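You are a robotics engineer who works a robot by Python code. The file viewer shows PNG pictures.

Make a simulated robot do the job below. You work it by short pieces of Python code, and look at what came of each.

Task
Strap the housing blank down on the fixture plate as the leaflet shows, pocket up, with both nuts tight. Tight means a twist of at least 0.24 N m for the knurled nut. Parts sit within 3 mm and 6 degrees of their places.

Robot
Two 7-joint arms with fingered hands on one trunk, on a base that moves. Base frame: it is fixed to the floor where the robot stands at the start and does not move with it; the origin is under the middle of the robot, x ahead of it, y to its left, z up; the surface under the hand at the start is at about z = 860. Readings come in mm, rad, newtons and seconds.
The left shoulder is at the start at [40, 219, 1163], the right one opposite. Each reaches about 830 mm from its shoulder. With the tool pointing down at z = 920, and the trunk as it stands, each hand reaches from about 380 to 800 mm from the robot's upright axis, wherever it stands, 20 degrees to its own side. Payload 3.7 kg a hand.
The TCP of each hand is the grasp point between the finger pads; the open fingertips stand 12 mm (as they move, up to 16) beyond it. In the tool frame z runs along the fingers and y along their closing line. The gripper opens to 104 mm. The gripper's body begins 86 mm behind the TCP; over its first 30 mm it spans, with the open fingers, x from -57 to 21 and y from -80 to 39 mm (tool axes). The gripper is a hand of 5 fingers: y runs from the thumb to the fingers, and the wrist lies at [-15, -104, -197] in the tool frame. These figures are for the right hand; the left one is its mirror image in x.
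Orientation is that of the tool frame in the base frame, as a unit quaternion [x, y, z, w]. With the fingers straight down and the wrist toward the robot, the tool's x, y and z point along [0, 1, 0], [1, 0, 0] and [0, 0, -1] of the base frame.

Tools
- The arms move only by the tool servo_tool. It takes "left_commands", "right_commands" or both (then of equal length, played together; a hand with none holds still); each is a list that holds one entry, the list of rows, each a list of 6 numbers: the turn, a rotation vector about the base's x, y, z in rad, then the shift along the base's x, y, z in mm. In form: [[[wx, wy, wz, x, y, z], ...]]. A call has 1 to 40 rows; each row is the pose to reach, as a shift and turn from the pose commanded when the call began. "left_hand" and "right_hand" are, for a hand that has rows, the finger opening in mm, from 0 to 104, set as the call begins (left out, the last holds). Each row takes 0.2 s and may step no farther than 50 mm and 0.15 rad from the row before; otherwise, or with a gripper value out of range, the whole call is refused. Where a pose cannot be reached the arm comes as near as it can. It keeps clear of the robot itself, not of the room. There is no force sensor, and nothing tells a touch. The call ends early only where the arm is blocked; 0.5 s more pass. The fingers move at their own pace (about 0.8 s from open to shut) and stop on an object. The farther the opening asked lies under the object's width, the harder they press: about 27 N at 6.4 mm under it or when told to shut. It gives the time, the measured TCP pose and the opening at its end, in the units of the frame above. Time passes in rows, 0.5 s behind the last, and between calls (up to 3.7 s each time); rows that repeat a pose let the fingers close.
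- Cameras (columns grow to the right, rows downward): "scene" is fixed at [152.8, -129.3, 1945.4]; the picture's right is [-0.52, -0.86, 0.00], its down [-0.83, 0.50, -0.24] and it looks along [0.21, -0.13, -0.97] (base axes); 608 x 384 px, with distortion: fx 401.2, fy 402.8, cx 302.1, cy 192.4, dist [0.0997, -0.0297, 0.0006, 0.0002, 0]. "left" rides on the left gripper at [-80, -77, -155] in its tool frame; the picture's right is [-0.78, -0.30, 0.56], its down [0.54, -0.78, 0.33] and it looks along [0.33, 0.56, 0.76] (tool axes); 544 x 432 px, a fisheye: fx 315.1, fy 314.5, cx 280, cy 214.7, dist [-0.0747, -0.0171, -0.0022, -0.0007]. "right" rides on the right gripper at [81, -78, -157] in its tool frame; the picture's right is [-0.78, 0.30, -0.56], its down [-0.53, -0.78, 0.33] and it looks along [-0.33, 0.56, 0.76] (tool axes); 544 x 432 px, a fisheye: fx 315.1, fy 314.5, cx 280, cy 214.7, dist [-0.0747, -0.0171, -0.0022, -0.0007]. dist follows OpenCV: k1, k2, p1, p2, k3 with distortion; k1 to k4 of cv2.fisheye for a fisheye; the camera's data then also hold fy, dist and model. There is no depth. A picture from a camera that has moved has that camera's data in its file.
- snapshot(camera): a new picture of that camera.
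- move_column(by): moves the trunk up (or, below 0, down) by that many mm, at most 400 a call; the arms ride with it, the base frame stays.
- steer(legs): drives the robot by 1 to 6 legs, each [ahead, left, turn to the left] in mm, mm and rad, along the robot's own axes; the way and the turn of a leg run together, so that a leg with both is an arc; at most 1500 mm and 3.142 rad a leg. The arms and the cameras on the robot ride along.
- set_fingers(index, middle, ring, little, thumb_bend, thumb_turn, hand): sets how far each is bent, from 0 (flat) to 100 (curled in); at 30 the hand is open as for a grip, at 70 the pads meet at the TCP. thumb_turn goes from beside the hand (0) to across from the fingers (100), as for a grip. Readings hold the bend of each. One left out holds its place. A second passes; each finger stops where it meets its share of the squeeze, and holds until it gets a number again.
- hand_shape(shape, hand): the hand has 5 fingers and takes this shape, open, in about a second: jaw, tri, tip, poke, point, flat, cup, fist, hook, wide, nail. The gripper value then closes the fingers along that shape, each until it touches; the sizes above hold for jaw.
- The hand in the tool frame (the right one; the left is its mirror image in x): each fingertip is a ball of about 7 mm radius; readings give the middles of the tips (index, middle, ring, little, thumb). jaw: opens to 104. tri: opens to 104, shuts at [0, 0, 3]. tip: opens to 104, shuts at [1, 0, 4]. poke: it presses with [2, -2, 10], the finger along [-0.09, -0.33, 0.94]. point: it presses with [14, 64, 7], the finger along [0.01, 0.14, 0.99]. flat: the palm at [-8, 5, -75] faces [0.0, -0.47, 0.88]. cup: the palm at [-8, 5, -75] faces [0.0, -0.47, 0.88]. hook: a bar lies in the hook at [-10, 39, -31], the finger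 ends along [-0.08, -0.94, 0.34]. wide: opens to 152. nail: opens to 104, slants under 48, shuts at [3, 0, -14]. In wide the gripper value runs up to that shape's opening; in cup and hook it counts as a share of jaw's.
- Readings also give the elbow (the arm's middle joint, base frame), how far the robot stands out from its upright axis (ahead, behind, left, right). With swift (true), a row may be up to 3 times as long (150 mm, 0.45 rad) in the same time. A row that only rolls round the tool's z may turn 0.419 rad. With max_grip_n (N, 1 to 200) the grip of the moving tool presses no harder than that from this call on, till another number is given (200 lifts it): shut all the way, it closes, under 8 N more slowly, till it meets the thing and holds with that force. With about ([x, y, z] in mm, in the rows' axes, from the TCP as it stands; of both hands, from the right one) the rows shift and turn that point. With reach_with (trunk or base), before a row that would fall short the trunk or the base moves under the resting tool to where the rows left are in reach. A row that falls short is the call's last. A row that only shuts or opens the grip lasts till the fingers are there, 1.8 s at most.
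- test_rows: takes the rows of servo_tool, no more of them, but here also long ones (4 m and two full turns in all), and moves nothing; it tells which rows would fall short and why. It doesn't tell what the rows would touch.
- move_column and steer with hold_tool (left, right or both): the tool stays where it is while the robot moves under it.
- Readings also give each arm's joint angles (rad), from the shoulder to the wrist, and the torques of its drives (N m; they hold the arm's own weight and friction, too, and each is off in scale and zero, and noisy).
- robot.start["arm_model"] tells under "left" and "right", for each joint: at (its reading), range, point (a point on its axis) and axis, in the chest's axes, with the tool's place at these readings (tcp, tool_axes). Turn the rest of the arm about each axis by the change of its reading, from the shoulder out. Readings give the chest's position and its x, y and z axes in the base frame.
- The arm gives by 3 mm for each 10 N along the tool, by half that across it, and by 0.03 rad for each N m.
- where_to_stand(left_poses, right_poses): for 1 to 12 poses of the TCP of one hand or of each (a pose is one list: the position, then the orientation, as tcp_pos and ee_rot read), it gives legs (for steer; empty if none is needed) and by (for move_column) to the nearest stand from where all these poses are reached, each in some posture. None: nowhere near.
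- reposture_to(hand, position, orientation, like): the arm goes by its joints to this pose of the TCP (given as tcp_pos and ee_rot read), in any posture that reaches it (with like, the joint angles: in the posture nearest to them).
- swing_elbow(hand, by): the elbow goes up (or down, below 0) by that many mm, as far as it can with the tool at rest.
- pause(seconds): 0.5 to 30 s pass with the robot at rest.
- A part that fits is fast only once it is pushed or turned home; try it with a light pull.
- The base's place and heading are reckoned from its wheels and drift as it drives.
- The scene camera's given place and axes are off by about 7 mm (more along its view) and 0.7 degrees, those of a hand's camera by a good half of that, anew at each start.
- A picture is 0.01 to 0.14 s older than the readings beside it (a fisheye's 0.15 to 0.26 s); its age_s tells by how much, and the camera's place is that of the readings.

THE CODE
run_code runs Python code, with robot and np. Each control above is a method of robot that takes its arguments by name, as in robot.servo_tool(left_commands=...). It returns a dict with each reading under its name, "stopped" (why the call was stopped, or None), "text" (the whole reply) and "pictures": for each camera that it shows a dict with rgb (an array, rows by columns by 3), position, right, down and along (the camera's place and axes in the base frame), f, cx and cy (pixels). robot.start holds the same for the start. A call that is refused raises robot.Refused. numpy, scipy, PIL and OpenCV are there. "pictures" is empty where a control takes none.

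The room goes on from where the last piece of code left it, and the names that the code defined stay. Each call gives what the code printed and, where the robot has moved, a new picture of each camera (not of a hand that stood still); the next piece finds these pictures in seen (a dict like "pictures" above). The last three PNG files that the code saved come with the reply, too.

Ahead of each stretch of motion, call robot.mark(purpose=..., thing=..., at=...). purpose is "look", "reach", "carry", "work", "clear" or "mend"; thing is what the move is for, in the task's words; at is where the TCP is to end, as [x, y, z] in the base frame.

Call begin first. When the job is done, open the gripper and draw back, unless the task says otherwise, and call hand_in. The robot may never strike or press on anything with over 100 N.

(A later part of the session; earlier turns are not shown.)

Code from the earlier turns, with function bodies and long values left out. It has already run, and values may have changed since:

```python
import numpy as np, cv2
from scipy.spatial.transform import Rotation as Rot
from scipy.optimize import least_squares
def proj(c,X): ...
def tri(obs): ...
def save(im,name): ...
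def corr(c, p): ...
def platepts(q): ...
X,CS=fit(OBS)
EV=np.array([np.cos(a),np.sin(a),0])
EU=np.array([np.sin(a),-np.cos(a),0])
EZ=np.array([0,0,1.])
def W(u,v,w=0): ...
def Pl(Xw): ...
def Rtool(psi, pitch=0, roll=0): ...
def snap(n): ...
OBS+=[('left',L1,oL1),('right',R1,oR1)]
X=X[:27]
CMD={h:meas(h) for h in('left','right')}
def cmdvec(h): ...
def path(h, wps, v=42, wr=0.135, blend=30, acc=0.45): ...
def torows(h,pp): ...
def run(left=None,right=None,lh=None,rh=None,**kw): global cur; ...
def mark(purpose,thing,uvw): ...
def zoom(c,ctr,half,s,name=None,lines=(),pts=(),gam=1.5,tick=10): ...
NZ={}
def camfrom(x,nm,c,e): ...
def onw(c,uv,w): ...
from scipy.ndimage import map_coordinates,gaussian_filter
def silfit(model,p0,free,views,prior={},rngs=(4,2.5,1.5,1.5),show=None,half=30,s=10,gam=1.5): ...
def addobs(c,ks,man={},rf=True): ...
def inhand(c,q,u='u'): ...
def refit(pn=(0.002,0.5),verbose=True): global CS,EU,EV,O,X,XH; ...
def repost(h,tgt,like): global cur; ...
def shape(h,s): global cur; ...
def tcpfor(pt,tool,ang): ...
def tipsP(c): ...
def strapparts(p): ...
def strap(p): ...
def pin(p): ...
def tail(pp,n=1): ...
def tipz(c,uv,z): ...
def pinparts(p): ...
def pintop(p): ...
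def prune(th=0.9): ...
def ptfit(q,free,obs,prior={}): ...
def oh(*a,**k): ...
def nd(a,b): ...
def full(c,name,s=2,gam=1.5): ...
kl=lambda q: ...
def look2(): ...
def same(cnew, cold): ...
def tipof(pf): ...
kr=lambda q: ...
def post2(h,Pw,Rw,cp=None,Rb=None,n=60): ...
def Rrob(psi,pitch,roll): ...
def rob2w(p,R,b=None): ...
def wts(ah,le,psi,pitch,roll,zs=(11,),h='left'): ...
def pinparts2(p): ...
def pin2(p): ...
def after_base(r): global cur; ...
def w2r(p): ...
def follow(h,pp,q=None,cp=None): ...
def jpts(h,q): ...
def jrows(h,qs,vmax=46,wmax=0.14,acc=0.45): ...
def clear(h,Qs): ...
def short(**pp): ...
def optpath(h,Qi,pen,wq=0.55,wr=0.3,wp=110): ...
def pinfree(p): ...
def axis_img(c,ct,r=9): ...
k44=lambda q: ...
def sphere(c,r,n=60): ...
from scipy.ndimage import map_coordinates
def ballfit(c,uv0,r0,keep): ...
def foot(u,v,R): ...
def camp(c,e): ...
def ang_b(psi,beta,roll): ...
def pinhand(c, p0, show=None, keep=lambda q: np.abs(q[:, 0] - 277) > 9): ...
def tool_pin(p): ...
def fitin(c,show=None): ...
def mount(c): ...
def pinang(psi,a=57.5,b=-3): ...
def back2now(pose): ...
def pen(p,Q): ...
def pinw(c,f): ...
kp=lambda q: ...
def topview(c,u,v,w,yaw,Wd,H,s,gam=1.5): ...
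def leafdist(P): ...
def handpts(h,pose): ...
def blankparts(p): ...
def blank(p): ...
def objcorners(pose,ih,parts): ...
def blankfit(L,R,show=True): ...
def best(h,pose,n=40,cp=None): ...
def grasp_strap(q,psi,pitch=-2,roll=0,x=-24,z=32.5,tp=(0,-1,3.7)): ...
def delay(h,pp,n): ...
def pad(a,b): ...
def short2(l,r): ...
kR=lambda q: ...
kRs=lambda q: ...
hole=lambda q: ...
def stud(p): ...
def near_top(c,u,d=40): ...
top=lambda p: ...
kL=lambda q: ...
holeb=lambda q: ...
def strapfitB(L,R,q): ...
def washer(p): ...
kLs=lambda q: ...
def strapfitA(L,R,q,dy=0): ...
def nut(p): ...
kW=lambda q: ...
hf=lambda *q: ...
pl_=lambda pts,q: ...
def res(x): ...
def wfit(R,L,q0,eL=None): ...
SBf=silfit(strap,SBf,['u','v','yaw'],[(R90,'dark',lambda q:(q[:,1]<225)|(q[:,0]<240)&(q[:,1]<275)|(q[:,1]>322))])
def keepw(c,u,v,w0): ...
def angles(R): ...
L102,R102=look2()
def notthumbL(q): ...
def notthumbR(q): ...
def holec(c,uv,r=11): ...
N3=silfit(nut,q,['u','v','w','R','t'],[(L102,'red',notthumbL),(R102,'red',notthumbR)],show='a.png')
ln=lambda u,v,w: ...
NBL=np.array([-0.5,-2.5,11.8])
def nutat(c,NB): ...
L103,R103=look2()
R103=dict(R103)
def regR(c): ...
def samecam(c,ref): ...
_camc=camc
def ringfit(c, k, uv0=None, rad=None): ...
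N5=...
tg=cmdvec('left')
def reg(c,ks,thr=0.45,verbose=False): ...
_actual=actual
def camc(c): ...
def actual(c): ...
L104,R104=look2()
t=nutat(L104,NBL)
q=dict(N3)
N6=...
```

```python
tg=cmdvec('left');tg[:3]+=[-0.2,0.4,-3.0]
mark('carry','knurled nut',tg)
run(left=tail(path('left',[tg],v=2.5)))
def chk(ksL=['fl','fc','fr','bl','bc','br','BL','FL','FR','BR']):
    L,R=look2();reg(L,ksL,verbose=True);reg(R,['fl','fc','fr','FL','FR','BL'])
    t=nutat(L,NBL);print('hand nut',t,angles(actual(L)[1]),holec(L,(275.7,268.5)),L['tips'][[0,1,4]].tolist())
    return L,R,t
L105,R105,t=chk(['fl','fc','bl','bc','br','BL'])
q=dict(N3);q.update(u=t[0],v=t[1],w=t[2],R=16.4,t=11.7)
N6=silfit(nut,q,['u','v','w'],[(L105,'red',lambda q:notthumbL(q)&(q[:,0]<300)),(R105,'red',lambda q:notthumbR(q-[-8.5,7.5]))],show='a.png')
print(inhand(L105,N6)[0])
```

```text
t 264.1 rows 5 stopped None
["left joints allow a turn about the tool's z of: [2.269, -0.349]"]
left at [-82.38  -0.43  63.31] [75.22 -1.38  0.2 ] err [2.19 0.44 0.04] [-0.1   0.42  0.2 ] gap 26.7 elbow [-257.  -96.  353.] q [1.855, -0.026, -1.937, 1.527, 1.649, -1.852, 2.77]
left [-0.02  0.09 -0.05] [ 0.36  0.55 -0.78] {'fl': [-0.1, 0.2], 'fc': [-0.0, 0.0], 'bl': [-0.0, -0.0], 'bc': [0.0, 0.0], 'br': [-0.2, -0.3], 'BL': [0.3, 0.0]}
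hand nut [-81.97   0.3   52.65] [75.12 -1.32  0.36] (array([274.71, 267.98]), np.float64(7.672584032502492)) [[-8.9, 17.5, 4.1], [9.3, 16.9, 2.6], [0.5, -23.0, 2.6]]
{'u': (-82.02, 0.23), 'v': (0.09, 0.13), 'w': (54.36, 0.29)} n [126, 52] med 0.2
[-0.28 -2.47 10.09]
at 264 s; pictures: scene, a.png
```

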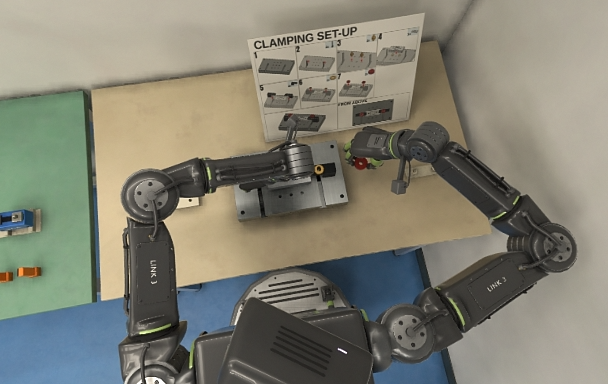

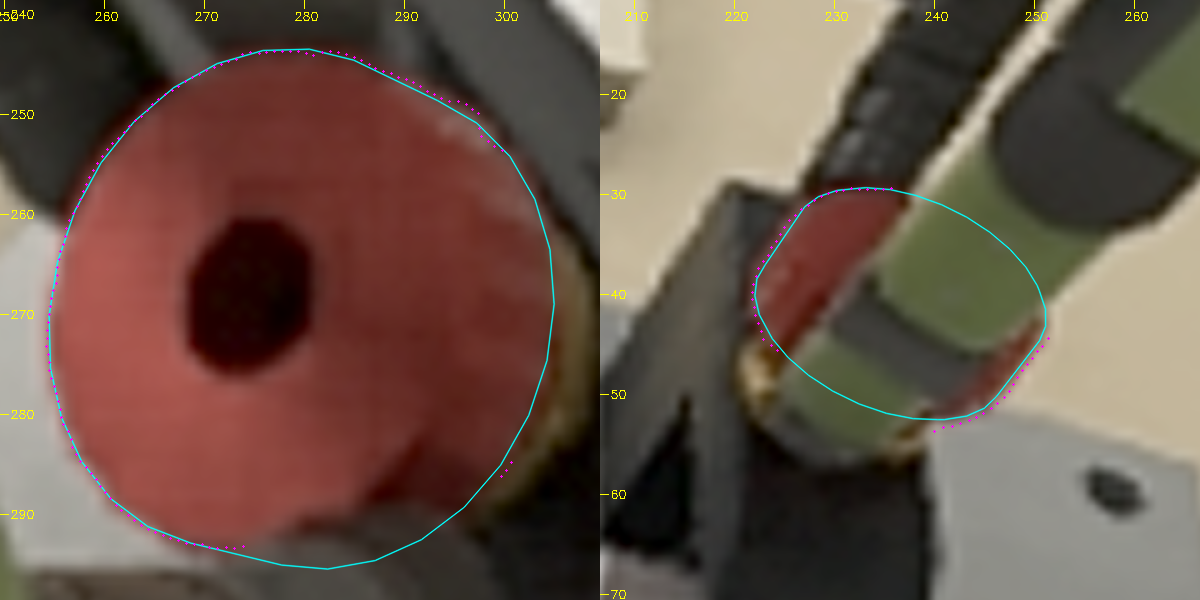

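```python
def prof(S,acc=0.45):
    ta=min(1/acc,np.sqrt(S/acc));vm=acc*ta;Tt=S/vm+ta;N=max(1,int(np.ceil(Tt-0.05)));t=np.arange(1,N+1)/N*Tt
    return np.where(t<ta,0.5*acc*t*t,np.where(t>Tt-ta,S-0.5*acc*(Tt-t)**2,0.5*acc*ta*ta+vm*(t-ta)))/S
def orbit(h,ax,NB,psi1,w1,rate=0.14,pr=None,off=(0,0),fast=3.0):
    # turn the hand about the upright axis ax=(u,v) through tool point NB; w1 = commanded TCP height at the end
    c0=cmdvec(h);pr=c0[4:] if pr is None else np.array(pr,float);s=prof(abs(np.radians(psi1-c0[3]))/rate)
    o0=c0[:2]-tcpfor((ax[0],ax[1],0),NB,c0[3:])[:2];out=[]
    for x in s:
        y=min(1,x*fast);y=y*y*(3-2*y);ps=c0[3]+(psi1-c0[3])*x
        a=np.r_[ps,c0[4:]+(pr-c0[4:])*y];t=tcpfor((ax[0],ax[1],0),NB,a)
        o1=np.array(off(ps) if callable(off) else off)
        t[:2]+=o0*(1-y)+o1*y;t[2]=c0[2]+(w1-c0[2])*x;out.append(t)
    return np.array(out)
AXL=(-82.2,0.3)
pp=orbit('left',AXL,NBL,-55,cmdvec('left')[2]-0.2,off=(0,-0.8),fast=1)
print(len(pp),short(left=pp));print(np.round(pp[::3],1))
mark('work','knurled nut',pp[-1])
run(left=tail(pp))
L106,R106,t=chk()
save(np.hstack([zoom(L106,(-82,0,55),60,5,gam=1.7),zoom(R106,(-82,0,55),30,10,gam=1.7)]),'a.png')
```

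```text
19 every row is in reach
[[-84.6  -0.8  63.3  73.3  -1.    0. ]
 [-84.4   0.   63.2  52.8  -1.    0. ]
 [-83.8   0.9  63.2  29.5  -1.    0. ]
 [-83.    1.5  63.2   6.1  -1.    0. ]
 [-82.    1.7  63.1 -17.2  -1.    0. ]
 [-81.1   1.6  63.1 -40.6  -1.    0. ]
 [-80.6   1.2  63.1 -55.   -1.    0. ]]
t 268.6 rows 20 stopped None
["left joints allow a turn about the tool's z of: [0.0, -3.142]"]
left at [-79.35   3.17  64.01] [-54.92  -1.28   0.07] err [1.26 1.94 0.94] [ 0.22 -0.19  0.08] gap 26.2 elbow [-429. -139.  385.] q [2.012, 0.52, -2.152, 1.979, 1.377, -0.515, 0.653]
left [-0.02 -0.03 -0.02] [-0.3  -0.38  0.68] {'fl': [0.0, -0.1], 'fc': [-0.0, -0.0], 'fr': [0.1, 0.0], 'FL': [-0.0, 0.0], 'FR': [0.1, 0.1], 'BR': [-0.1, -0.0]}
hand nut [-80.1   -0.01  51.8 ] [-55.01  -1.33  -0.03] (array([274.74, 267.65]), np.float64(7.541076249532219)) [[-8.7, 18.9, 4.7], [9.5, 18.5, 4.4], [0.5, -23.0, 2.6]]
at 269 s; pictures: scene, left, a.png
```

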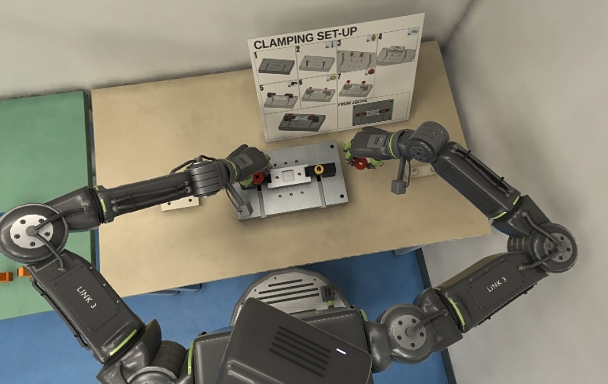

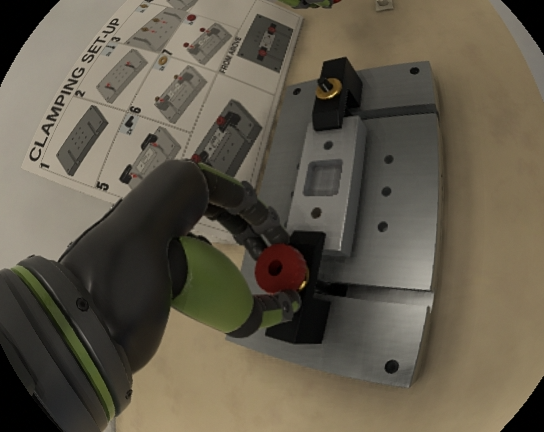

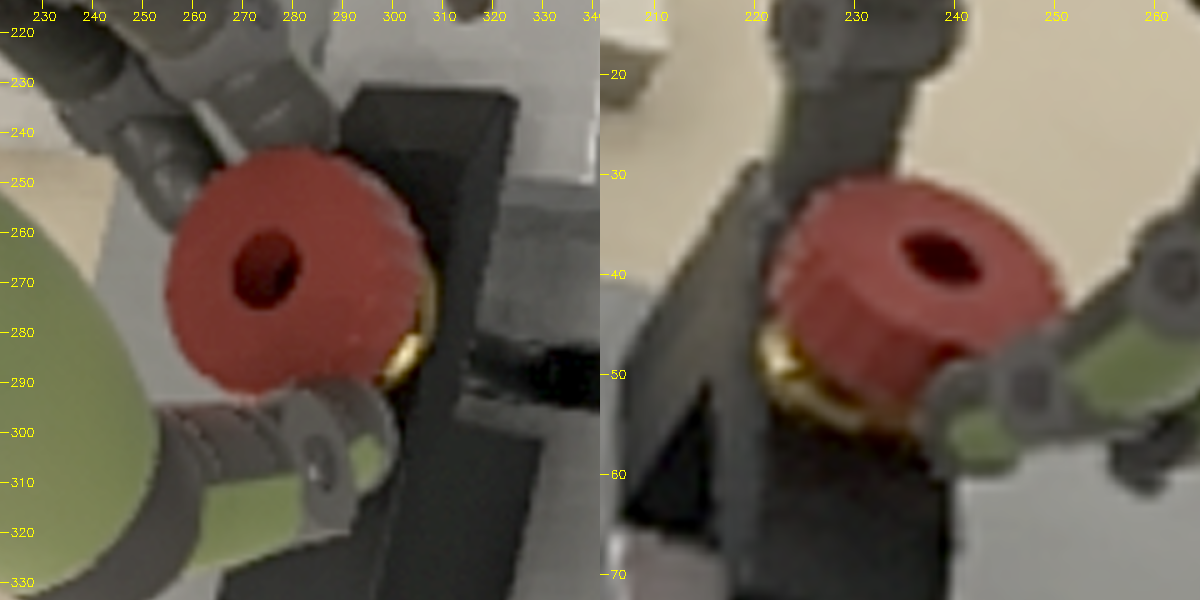

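```python
def hole2(c,uv,rx=7):
    I=c['rgb'].astype(float);x0,y0=int(round(uv[0])),int(round(uv[1]));r=rx
    G=I[y0-r:y0+r+1,x0-r:x0+r+1,0];yy,xx=np.mgrid[-r:r+1,-r:r+1]
    hi=np.percentile(G[np.hypot(xx,yy)<r],75);lo=np.percentile(G[np.hypot(xx,yy)<3],20)
    m=np.clip(((hi-G)/(hi-lo)-0.25)/0.5,0,1)
    from scipy.ndimage import label
    lb,n=label(m>0.05);m=m*(lb==lb[r,r])
    return np.array([x0+(m*xx).sum()/m.sum(),y0+(m*yy).sum()/m.sum()])
hr_=hole2(R106,(238.6,38.3));print(hr_)
T=tri([(camc(L106),holec(L106,(275,268))[0]),(camc(R106),hr_)]);print(Pl(T[0]),T[1])
p,R=actual(L106);print('tool',R.T@(T[0]-p))
SB2=silfit(strap,dict(SBf),['u','v','yaw'],[(L106,'dark',lambda q:(q[:,0]>296)|(q[:,1]>326)),(R106,'dark',lambda q:(q[:,0]<219)|(q[:,1]>61))],rngs=(2.5,1.5,1.5),show='a.png',half=60,s=5)
pp=orbit('left',AXL,NBL,-195,cmdvec('left')[2]-0.6,off=(-1.2,-0.8))
print(len(pp),robot.test_rows(left_commands=[torows('left',pp)])['text'][:800])
for p_,o in list(zip(pp,follow('left',pp)))[::2]:
    print(np.round(p_[:4]),np.round(o[0],2),round(o[1],4),np.round(o[2]))
```

```text
[238.74  38.45]
[-80.12  -0.34  65.11] [array([-0.05, -0.01]), array([-0.03,  0.01])]
tool [-0.77 -2.4  -1.51]
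{'u': (-81.36, 0.04), 'v': (0.11, 0.05), 'yaw': (-0.82, 0.1)} n [321, 123] med 0.1
20 every row is in reach
left fingertips at the last pose, as now bent (base frame): [[447.0, -159.0, 953.0], [437.0, -175.0, 953.0], [447.0, -202.0, 1020.0], [443.0, -212.0, 1025.0], [475.0, -192.0, 954.0]]
[-81.   1.  63. -57.] [ 2.01  0.51 -2.16  1.96  1.43 -0.5   0.58] 0.0 [-428. -138.  384.]
[-81.   1.  63. -70.] [ 1.94  0.54 -2.09  1.88  1.79 -0.52 -0.  ] 0.0 [-436. -136.  366.]
[-81.   0.  63. -86.] [ 1.8   0.57 -1.92  1.76  2.05 -0.71 -0.53] 0.0 [-440. -128.  329.]
[ -81.   -0.   63. -101.] [ 1.7   0.53 -1.8   1.62  2.19 -0.93 -0.9 ] 0.0 [-429. -119.  305.]
[ -81.   -1.   63. -117.] [ 1.65  0.46 -1.73  1.48  2.27 -1.14 -1.2 ] 0.0 [-408. -108.  292.]
[ -81.   -2.   63. -133.] [ 1.62  0.36 -1.7   1.34  2.3  -1.36 -1.45] 0.0 [-380.  -98.  286.]
[ -82.   -2.   63. -149.] [ 1.61  0.26 -1.69  1.2   2.3  -1.55 -1.69] 0.0 [-349.  -90.  283.]
[ -82.   -3.   63. -164.] [ 1.61  0.17 -1.69  1.09  2.27 -1.72 -1.92] 0.0 [-318.  -86.  282.]
[ -83.   -3.   63. -180.] [ 1.61  0.08 -1.71  1.01  2.22 -1.87 -2.15] 0.0 [-290.  -84.  283.]
[ -83.   -3.   62. -193.] [ 1.62  0.02 -1.73  0.98  2.16 -1.96 -2.34] 0.0 [-272.  -85.  286.]
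at 269 s; pictures: scene, a.png
```

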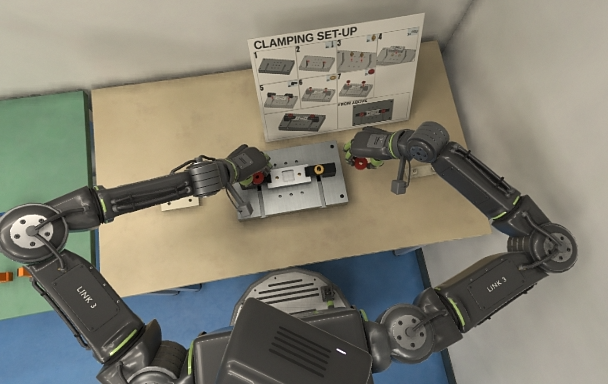

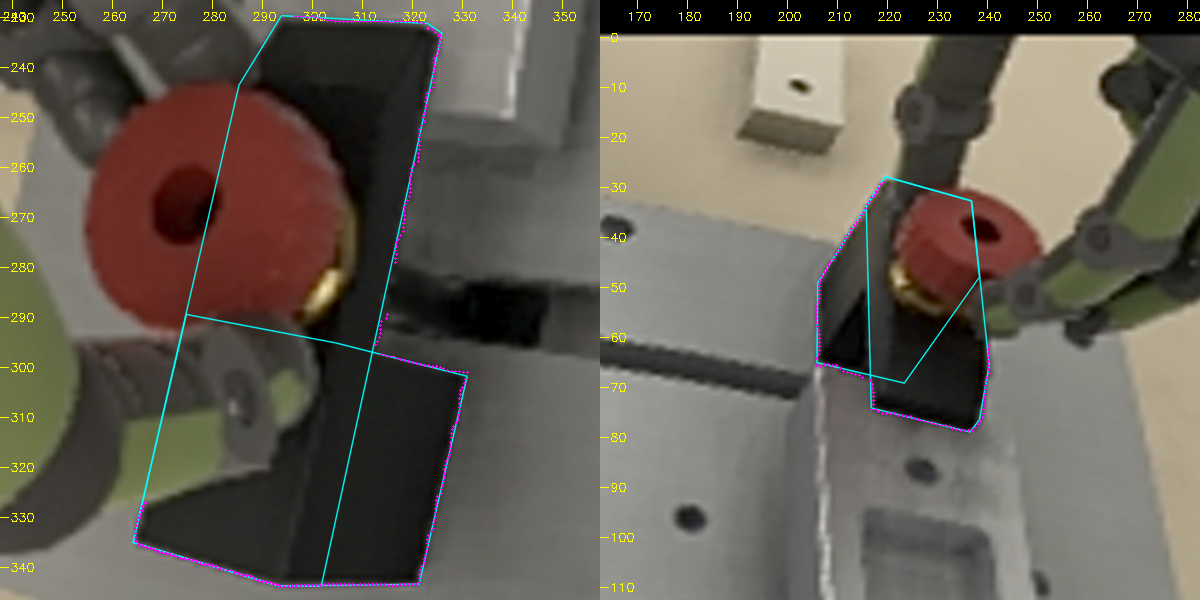

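```python
pp=orbit('left',AXL,NBL,-190,cmdvec('left')[2]-0.7,off=(-1.2,-0.6),rate=0.145)
mark('work','knurled nut',pp[-1])
run(left=tail(pp))
L107,R107,t=chk()
print('er',Pl(actual(L107)[0])-cmdvec('left')[:3])
save(np.hstack([zoom(L107,(-82,0,55),60,5,gam=1.7),zoom(R107,(-82,0,55),30,10,gam=1.7)]),'a.png')
```

```text
t 272.8 rows 20 stopped None
["left joints allow a turn about the tool's z of: [0.873, -2.094]"]
left at [-81.62  -3.03  62.41] [-189.81   -1.19    0.24] err [ 1.69 -0.38  0.04] [-0.23 -0.2   0.19] gap 26.8 elbow [-280.  -84.  280.] q [1.613, 0.047, -1.689, 1.004, 2.162, -1.953, -2.279]
left [-0.17 -0.03  0.23] [-0.03 -1.2  -0.53] {'bl': [0.1, -0.0], 'bc': [-0.1, 0.0], 'br': [-0.1, 0.1], 'BL': [0.0, -0.2], 'FL': [0.0, 0.3]}
hand nut [-83.01  -0.67  50.64] [170.34  -1.18   0.34] (array([274.3 , 267.57]), np.float64(7.431935613844385)) [[-8.7, 18.9, 4.7], [8.5, 16.7, 3.8], [0.9, -24.3, 3.3]]
er [ 0.34 -0.32  0.12]
at 273 s; pictures: scene, left, a.png
```

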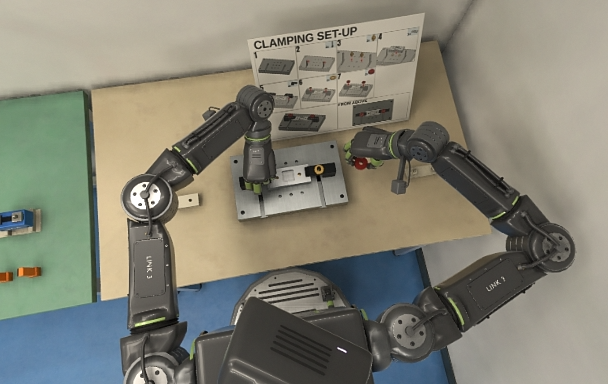

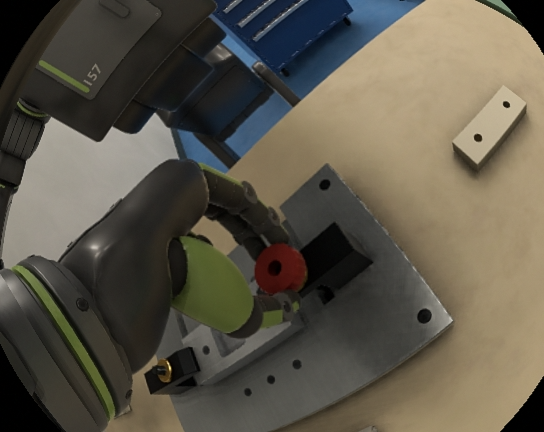

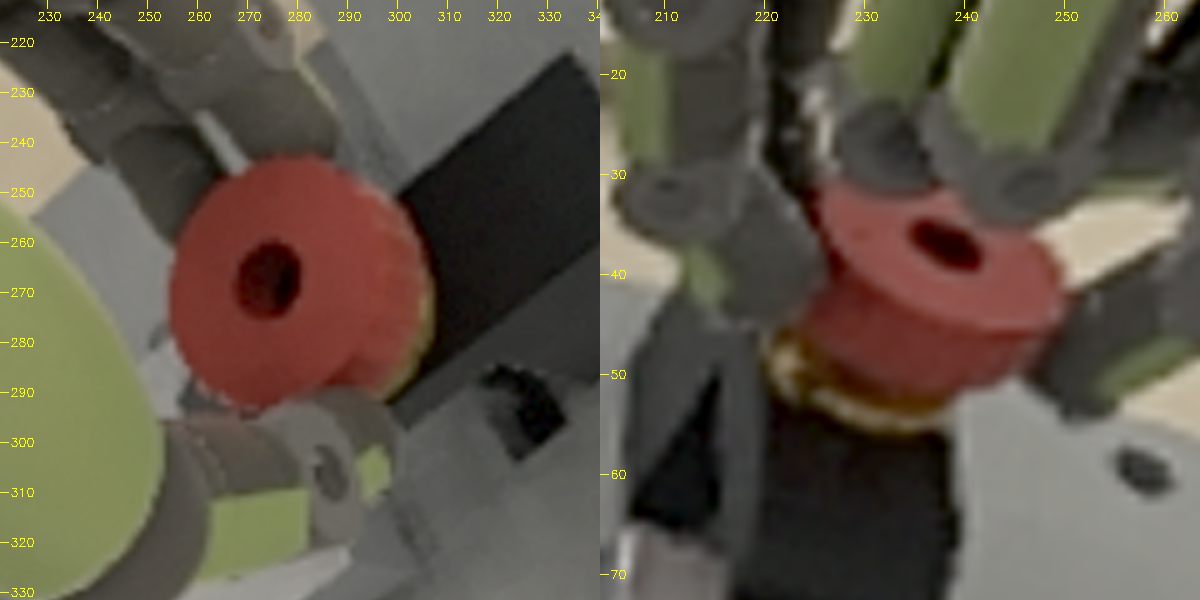

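```python
def nuttop(L,R,uvL=(275,268),uvR=None,g0=None):
    hl_=holec(L,uvL)[0]
    if uvR is None:
        uvR=proj(camc(R),W(*g0))
    hr_=hole2(R,uvR);hr_=hole2(R,hr_)
    T=tri([(camc(L),hl_),(camc(R),hr_)]);p,Rm=actual(L)
    print('top',Pl(T[0]),np.round(T[1],2).tolist(),'tool',Rm.T@(T[0]-p));return Pl(T[0])
nuttop(L107,R107,uvR=(238.2,37.0))
print('before turning: left ray at v=0.1, u=-82',[onw(L105,holec(L105,(275,268))[0],w_) for w_ in (65,66)])
SB2=silfit(strap,dict(SBf),['u','v','yaw'],[(L107,'dark',lambda q:(q[:,0]>310)&~((q[:,1]>280)&(q[:,0]<340))),(R107,'dark',lambda q:((q[:,0]<219)&(q[:,1]>46))|(q[:,1]>61))],rngs=(2.5,1.5,1.5),show='a.png',half=60,s=5)
```

```text
code232:8: RuntimeWarning: invalid value encountered in scalar divide
  return np.array([x0+(m*xx).sum()/m.sum(),y0+(m*yy).sum()/m.sum()])
top [nan nan nan] [[nan, nan], [nan, nan]] tool [nan nan nan]
before turning: left ray at v=0.1, u=-82 [array([-82.16,   0.04,  65.  ]), array([-81.49,   0.43,  66.  ])]
{'u': (-81.95, 0.09), 'v': (0.31, 0.08), 'yaw': (-1.39, 0.14)} n [162, 92] med 0.2
at 273 s; pictures: a.png
```

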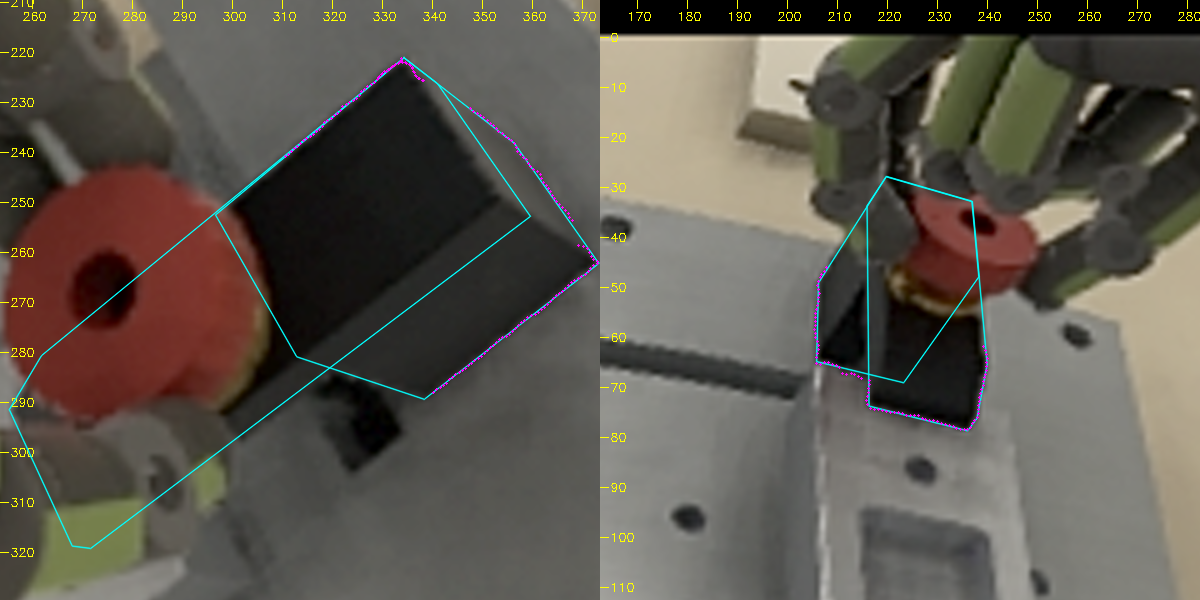

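```python
def hole2(c,uv,rx=6):
    I=c['rgb'].astype(float);x0,y0=int(round(uv[0])),int(round(uv[1]));r=rx
    G=I[y0-r:y0+r+1,x0-r:x0+r+1,0];yy,xx=np.mgrid[-r:r+1,-r:r+1]
    hi=np.percentile(G[np.hypot(xx,yy)<r],75);lo=np.percentile(G[np.hypot(xx,yy)<3],20)
    el=np.hypot((xx*0.93+yy*0.37)/5.6,(-xx*0.37+yy*0.93)/3.4)<1
    m=np.clip(((hi-G)/(hi-lo)-0.3)/0.5,0,1)*el
    return np.array([x0+(m*xx).sum()/m.sum(),y0+(m*yy).sum()/m.sum()])
print(hole2(R107,(238.2,37.0)),hole2(R106,(238.6,38.3)))
nuttop(L107,R107,uvR=(238.2,37.0));nuttop(L106,R106,uvR=(238.6,38.3))
```

```text
[238.22  36.99] [238.75  38.45]
top [-83.58  -0.14  64.96] [[-0.01, -0.14], [0.05, 0.05]] tool [-1.07 -2.63 -2.53]
top [-80.12  -0.34  65.12] [[-0.06, -0.01], [-0.03, 0.01]] tool [-0.76 -2.4  -1.52]
at 273 s; pictures: none, as the robot has not moved
```

```python
NBL=np.array([-0.6,-2.0,11.8])
def offL(ps): return np.array([np.interp(ps,[-190,-55,75],[-0.3,-1.7,-0.3]),np.interp(ps,[-190,-55,75],[0.3,-0.4,-1.2])])
pp=delay('left',orbit('left',AXL,NBL,80,65.0,off=lambda ps:offL(ps)*0.7,rate=0.27),1)
print(len(pp),short(left=pp))
mark('work','knurled nut',pp[-1])
try:
    run(left=pp,lh=45)
except robot.Refused as e:
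    print('refused',e);run(left=pp,lh=45,swift=True)
L108,R108,t=chk()
print('er',Pl(actual(L108)[0])-cmdvec('left')[:3])
save(np.hstack([zoom(L108,(-82,0,55),60,5,gam=1.7),zoom(R108,(-82,0,55),30,10,gam=1.7)]),'a.png')
hl_=holec(L108,proj(camc(L108),W(-82.2,0.2,65)))[0];print(hl_,[onw(L108,hl_,w_) for w_ in(64,65)])
```

```text
21 left hand would fall short: row 14, 15, 16, 17, 18, 19, 20, 21 (row 14: joint 6, 7 at its end (1 is at the shoulder); short by 2.0 mm and 2.251 rad; another posture of the arm reaches the last pose; with reach_with the robot looks for a place from which the ro
t 278.1 rows 21 stopped None
["left joints allow a turn about the tool's z of: [5.585, -0.698]"]
left at [-84.18  -1.32  65.01] [80.11 -1.02  0.16] err [ 0.1  -0.5   0.01] [-0.15  0.05  0.11] gap 45.1 elbow [-255.  -92.  344.] q [1.826, -0.028, -1.909, 1.485, 1.665, -1.895, 2.826]
left [-0.05  0.14 -2.46] [-1.33 -0.68 -1.69] {'fl': [0.0, 0.1], 'fc': [-0.1, 0.1], 'bl': [-0.0, 0.0], 'bc': [-0.1, -0.0], 'br': [-0.0, -0.3], 'BL': [0.3, 0.1]}
hand nut [-82.24   0.67  52.51] [77.6  -1.05  0.22] (array([274.76, 267.82]), np.float64(7.495630387160563)) [[-7.9, 29.9, 3.7], [9.1, 30.2, 3.9], [-0.3, -30.8, 3.4]]
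er [ 0.18  1.33 -0.65]
[274.65 267.83] [array([-82.52,  -0.05,  64.  ]), array([-81.88,   0.36,  65.  ])]
at 278 s; pictures: scene, left, a.png
```

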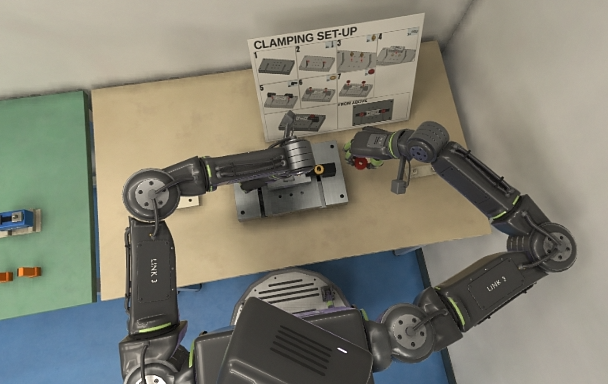

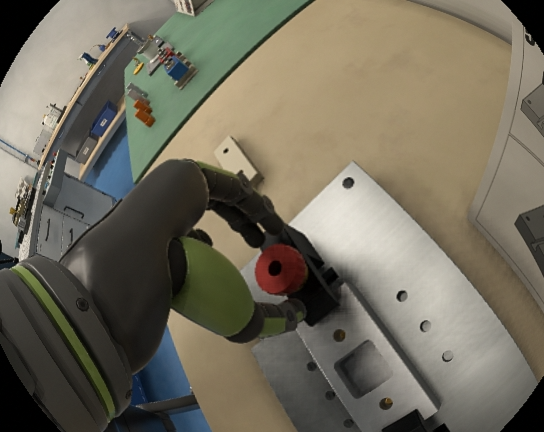

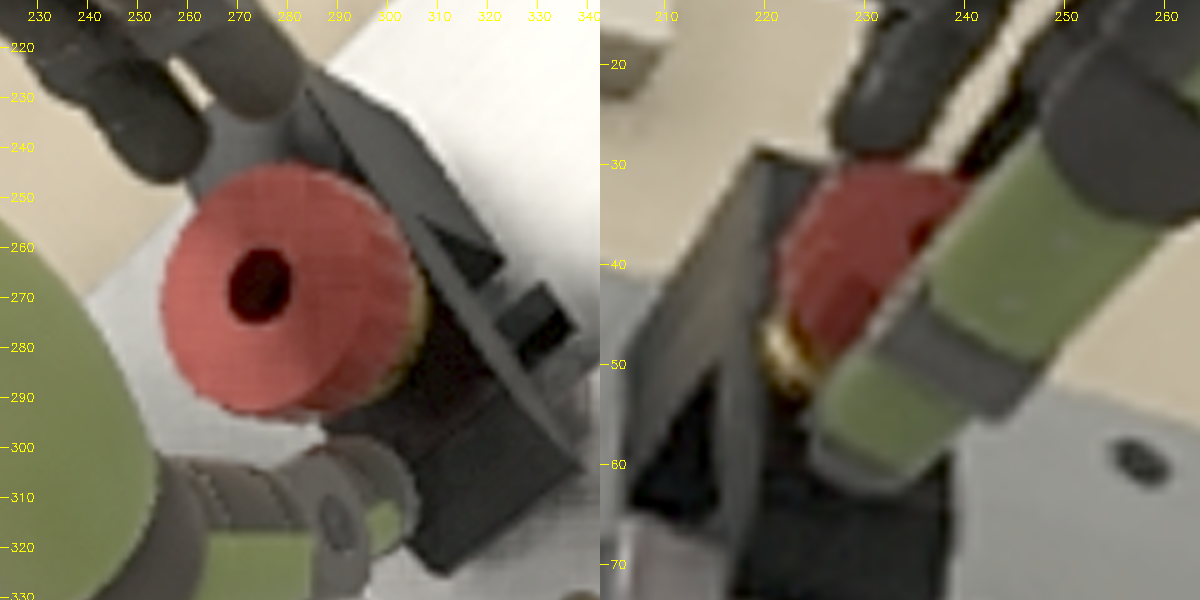

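```python
def torows(h,pp):
    p0,R0=CMD[h];rows=[];prev=np.zeros(3)
    for p in pp:
        rv=Rot.from_matrix(Rtool(*p[3:])@R0.T).as_rotvec();a=np.linalg.norm(rv)
        if a>1e-6:
            cand=[rv*(1+2*np.pi*k/a) for k in(-1,0,1)];rv=min(cand,key=lambda x:np.linalg.norm(x-prev))
        prev=rv;rows.append([float(x) for x in np.r_[rv,W(*p[:3])-p0]])
    return rows
pp=delay('left',orbit('left',AXL,NBL,-190,62.6,off=offL,rate=0.147),3)
print(len(pp));tx=short(left=pp);print(tx);print(np.round(torows('left',pp)[-1],2))
```

```text
38
every row is in reach
[-0.   -0.   -4.71 -1.15 -1.77 -2.4 ]
at 278 s; pictures: scene
```

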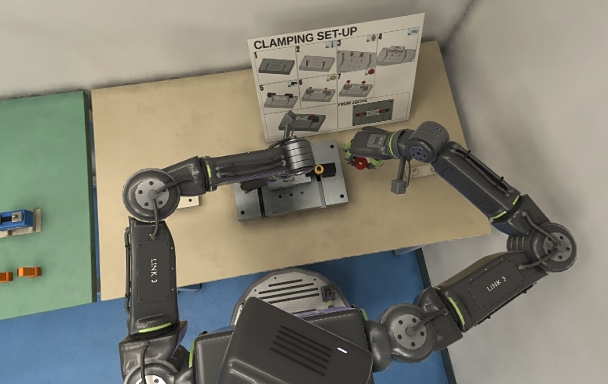

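```python
mark('work','knurled nut',pp[-1])
run(left=tail(pp),lh=0,max_grip_n=8)
L109,R109,t=chk()
print('er',Pl(actual(L109)[0])-cmdvec('left')[:3])
save(np.hstack([zoom(L109,(-82,0,55),60,5,gam=1.7),zoom(R109,(-82,0,55),30,10,gam=1.7)]),'a.png')
nuttop(L109,R109,g0=(-82.3,0.2,63.7))
```

```text
t 287.2 rows 39 stopped None
["left joints allow a turn about the tool's z of: [0.873, -2.094]"]
left at [-81.39   0.05  62.41] [-189.81   -1.22   -0.17] err [ 0.83  1.32 -0.19] [-0.19  0.21  0.19] gap 23.8 elbow [-272.  -87.  288.] q [1.611, 0.03, -1.717, 0.977, 2.168, -1.944, -2.302]
left [-0.06 -0.02  0.19] [-0.4   0.37  1.43] {'bl': [-0.1, -0.0], 'bc': [-0.1, 0.1], 'br': [0.0, 0.1], 'BL': [0.0, -0.2], 'FL': [0.0, 0.1]}
hand nut [-82.26   0.69  51.27] [170.2   -1.3   -0.06] (array([275.91, 265.79]), np.float64(7.492835772629955)) [[-8.2, 19.4, 4.4], [9.8, 17.7, 3.9], [-1.0, -22.1, 2.9]]
er [0.27 0.15 0.51]
top [-83.25   0.26  63.63] [[-0.01, -0.15], [0.05, 0.06]] tool [-1.52 -1.13 -0.54]
at 287 s; pictures: scene, left, a.png
```

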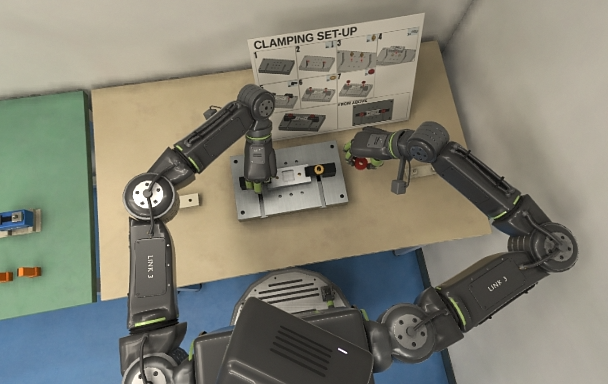

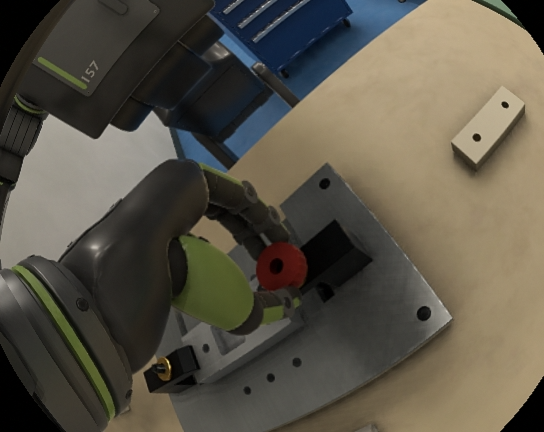

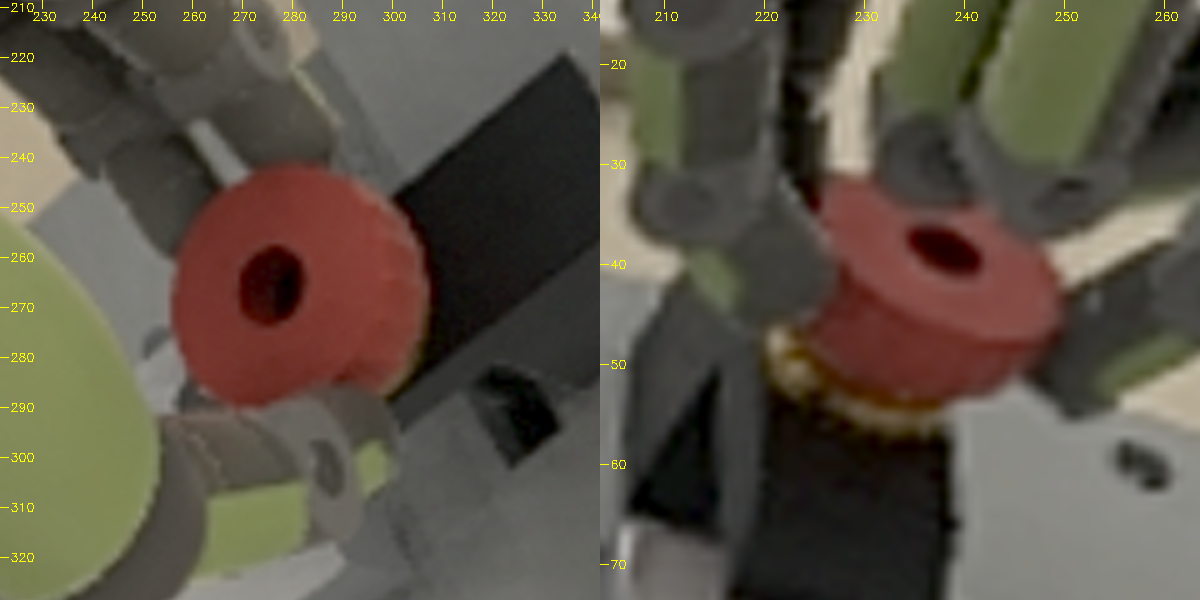

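```python
NBL=np.array([-0.8,-1.7,11.8])
kL=lambda q:(q[:,0]>311)&~((q[:,1]>278)&(q[:,0]<340))
kR=lambda q:((q[:,0]<219)&(q[:,1]>48))|(q[:,1]>61)
def measL():
    snap('left');L,R=look2();reg(L,['bl','bc','br','BL','FL']);reg(R,['fl','fc','fr','FL','FR','BL'])
    T=nuttop(L,R,g0=(-82.8,0.2,topL-1.0))
    S_=silfit(strap,dict(SB2),['u','v','yaw'],[(L,'dark',kL),(R,'dark',kR)],rngs=(3,1.5,1.5))
    return L,R,T,S_
def backL(w,psi=80):
    pp=delay('left',orbit('left',AXL,NBL,psi,w,off=lambda ps:offL(ps)*0.7,rate=0.29),1)
    tx=short(left=pp);assert tx.startswith('every'),tx
    mark('work','knurled nut',pp[-1]);r=run(left=pp,lh=45);assert r['stopped'] is None
def strokeL(dw,psi=-190,N=8,rate=0.19,hold=2):
    pp=delay('left',orbit('left',AXL,NBL,psi,cmdvec('left')[2]-dw,off=offL,rate=rate),hold)
    tx=short(left=pp);assert tx.startswith('every'),tx
    mark('work','knurled nut',pp[-1]);r=run(left=pp,lh=0,max_grip_n=N);assert r['stopped'] is None
topL=63.63;ims=[]
for i in range(2):
    backL(topL+0.3);strokeL(1.7)
    L,R,T,SB2=measL();d=topL-T[2];topL=T[2];print('down',d)
    ims.append(np.hstack([zoom(L,(-82,0,55),50,5,gam=1.7),zoom(R,(-82,0,55),25,10,gam=1.7)]))
    if not(0.7<d<2) or abs(SB2['yaw'])>3:break
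save(np.vstack(ims),'a.png')
```

```text
t 292.7 rows 20 stopped None
["left joints allow a turn about the tool's z of: [5.585, -0.698]"]
left at [-84.7   -0.23  62.81] [79.97 -1.17  0.08] err [-0.68  0.84 -1.12] [-0.05  0.18 -0.03] gap 44.5 elbow [-256.  -97.  345.] q [1.822, -0.03, -1.911, 1.484, 1.66, -1.892, 2.827]
t 299.4 rows 29 stopped None
["left joints allow a turn about the tool's z of: [0.698, -2.094]"]
left at [-81.93   0.92  62.01] [-189.91   -1.58   -0.24] err [ 0.05  1.93 -0.22] [-0.53  0.34  0.09] gap 23.7 elbow [-270.  -85.  286.] q [1.632, 0.024, -1.74, 0.969, 2.196, -1.944, -2.307]
top [-80.72   1.64  62.81] [[0.0, 0.01], [-0.0, -0.0]] tool [ 0.46 -2.83 -0.81]
{'u': (-82.13, 0.08), 'v': (0.42, 0.08), 'yaw': (-0.97, 0.14)} n [168, 90] med 0.19
down 0.815008385969243
t 305.0 rows 20 stopped None
["left joints allow a turn about the tool's z of: [5.585, -0.698]"]
left at [-83.37  -0.91  62.31] [80.44 -1.14  0.19] err [ 0.65  0.16 -0.81] [-0.16  0.17  0.44] gap 45.4 elbow [-256.  -94.  338.] q [1.808, -0.024, -1.89, 1.48, 1.651, -1.913, 2.829]
t 311.9 rows 29 stopped None
["left joints allow a turn about the tool's z of: [0.698, -2.094]"]
left at [-80.36   0.44  60.81] [-189.55   -0.92   -0.  ] err [ 1.62  1.45 -0.61] [ 0.08 -0.01  0.45] gap 26.2 elbow [-276.  -84.  287.] q [1.637, 0.031, -1.747, 0.983, 2.199, -1.929, -2.306]
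top [-82.28   0.55  61.29] [[0.01, 0.05], [-0.02, -0.02]] tool [-0.2  -0.38 -0.3 ]
{'u': (-82.22, 0.09), 'v': (0.58, 0.09), 'yaw': (-1.04, 0.14)} n [153, 87] med 0.17
down 1.5281520656277507
at 312 s; pictures: scene, a.png
```

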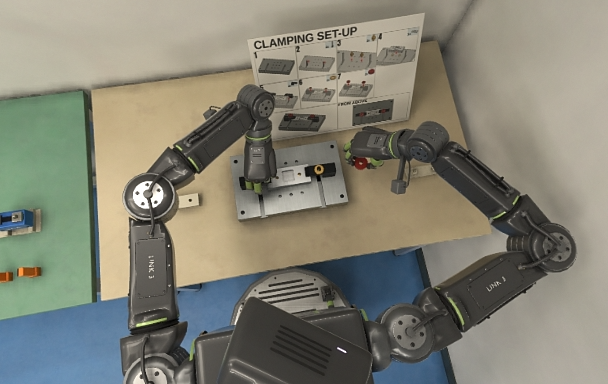

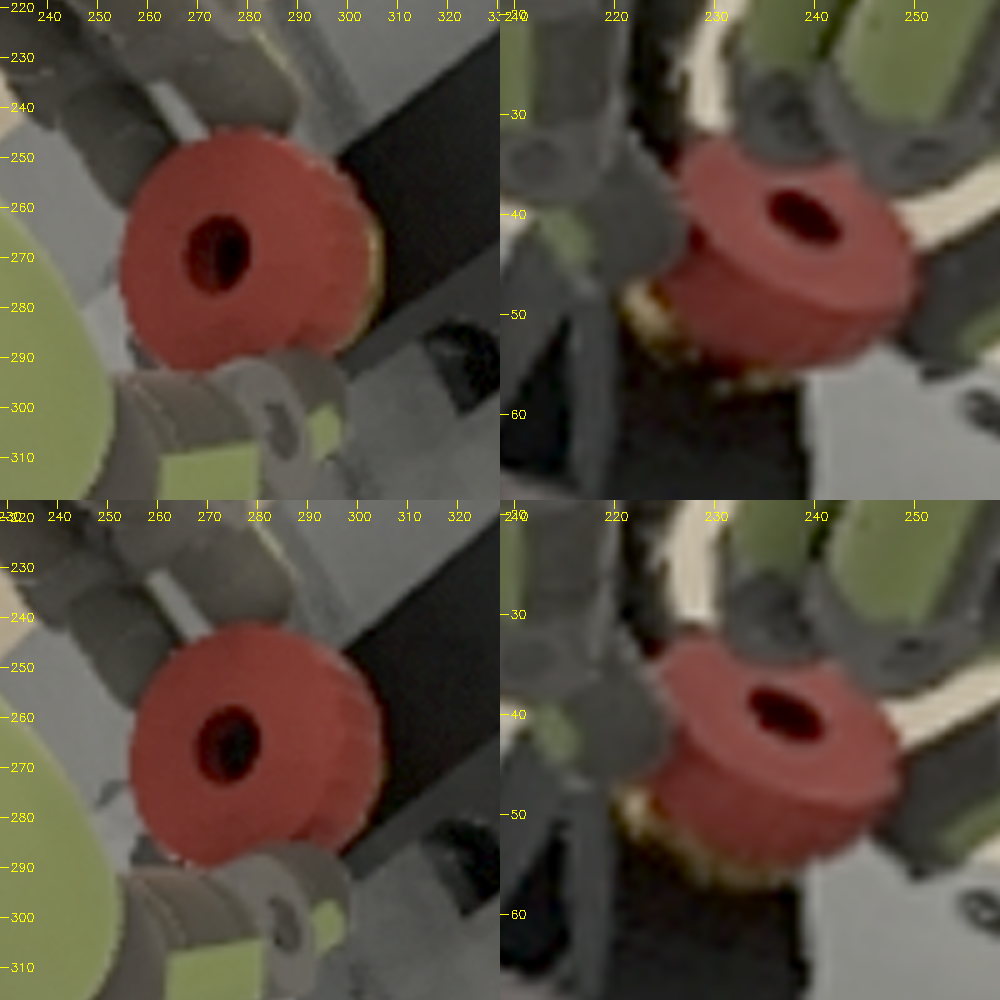

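```python
ims=[]
for i in range(3):
    backL(topL+0.5);strokeL(1.5)
    L,R,T,SB2=measL();d=topL-T[2];topL=T[2];print('down',d)
    ims.append(np.hstack([zoom(L,(-82,0,55),50,4,gam=1.7),zoom(R,(-82,0,55),25,8,gam=1.7)]))
    if not(0.6<d<2) or abs(SB2['yaw'])>3:break
save(np.vstack(ims),'a.png')
```

```text
t 317.4 rows 20 stopped None
["left joints allow a turn about the tool's z of: [2.443, -0.698]"]
left at [-83.49  -0.31  61.41] [80.33 -1.17  0.08] err [ 0.53  0.75 -0.38] [-0.05  0.18  0.33] gap 45.5 elbow [-253.  -91.  343.] q [1.817, -0.031, -1.915, 1.48, 1.66, -1.888, 2.833]
t 324.2 rows 29 stopped None
["left joints allow a turn about the tool's z of: [0.873, -2.094]"]
left at [-80.3   -0.29  61.11] [-189.65   -1.45    0.22] err [1.67 0.72 0.82] [-0.48 -0.14  0.35] gap 27.3 elbow [-274.  -86.  286.] q [1.627, 0.03, -1.738, 0.972, 2.196, -1.937, -2.311]
top [-80.99   0.15  60.8 ] [[0.0, 0.04], [-0.01, -0.02]] tool [ 0.68 -1.13 -0.3 ]
{'u': (-81.89, 0.1), 'v': (0.46, 0.08), 'yaw': (-1.54, 0.14)} n [160, 90] med 0.2
down 0.482149928353806
at 324 s; pictures: scene, a.png
```

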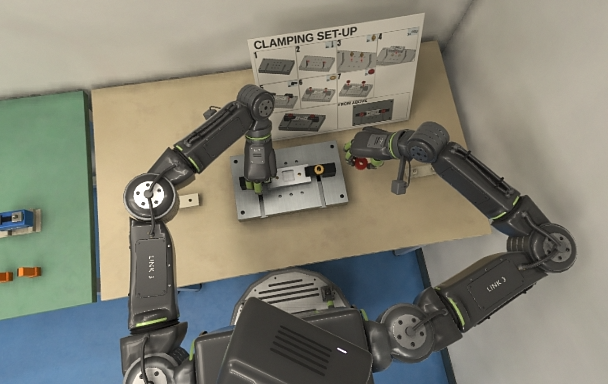

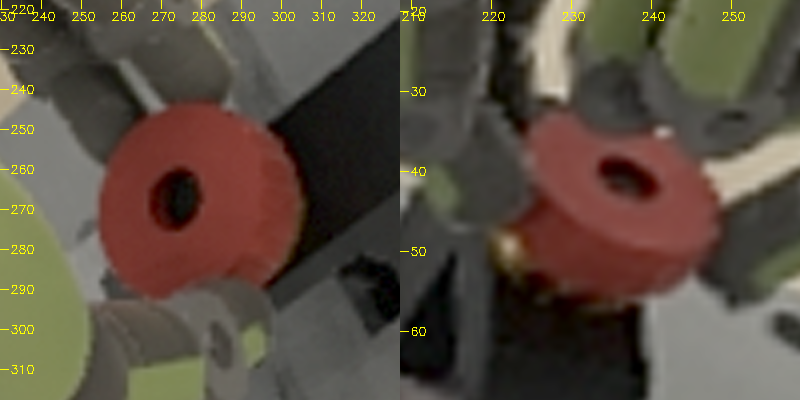

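```python
L110,R110=L,R
def nutfit(L,R,w0,show=None):
    q=dict(N3);q.update(u=-82,v=0.3,w=w0-11.7,R=16.4,t=11.7,tu=0,tv=0)
    hl_=holec(L,(275,268))[0];p=onw(L,hl_,w0);q['u'],q['v']=p[:2]
    return silfit(nut,q,['u','v','w'],[(L,'red',notthumbL),(R,'red',lambda q:(q[:,0]>240)|(q[:,1]>50))],rngs=(2.5,1.5,1.5),show=show)
for Lx,Rx,w0 in((L107,R107,65),(L109,R109,63.6),(L110,R110,60.3)):
    n_=nutfit(Lx,Rx,w0,'a.png');print(n_['w']+11.7)
save(np.hstack([zoom(L110,(277,268),20,15,gam=2),zoom(R110,(236,44),20,15,gam=2)]),'b.png')
```

```text
{'u': (-83.57, 0.08), 'v': (-0.08, 0.12), 'w': (53.78, 0.16)} n [168, 41] med 0.21
65.47615674537039
{'u': (-83.32, 0.09), 'v': (0.37, 0.14), 'w': (52.59, 0.18)} n [167, 43] med 0.25
64.29212426860273
{'u': (-80.98, 0.07), 'v': (-0.13, 0.1), 'w': (49.13, 0.13)} n [163, 58] med 0.2
60.827980050951254
at 324 s; pictures: a.png, b.png
```

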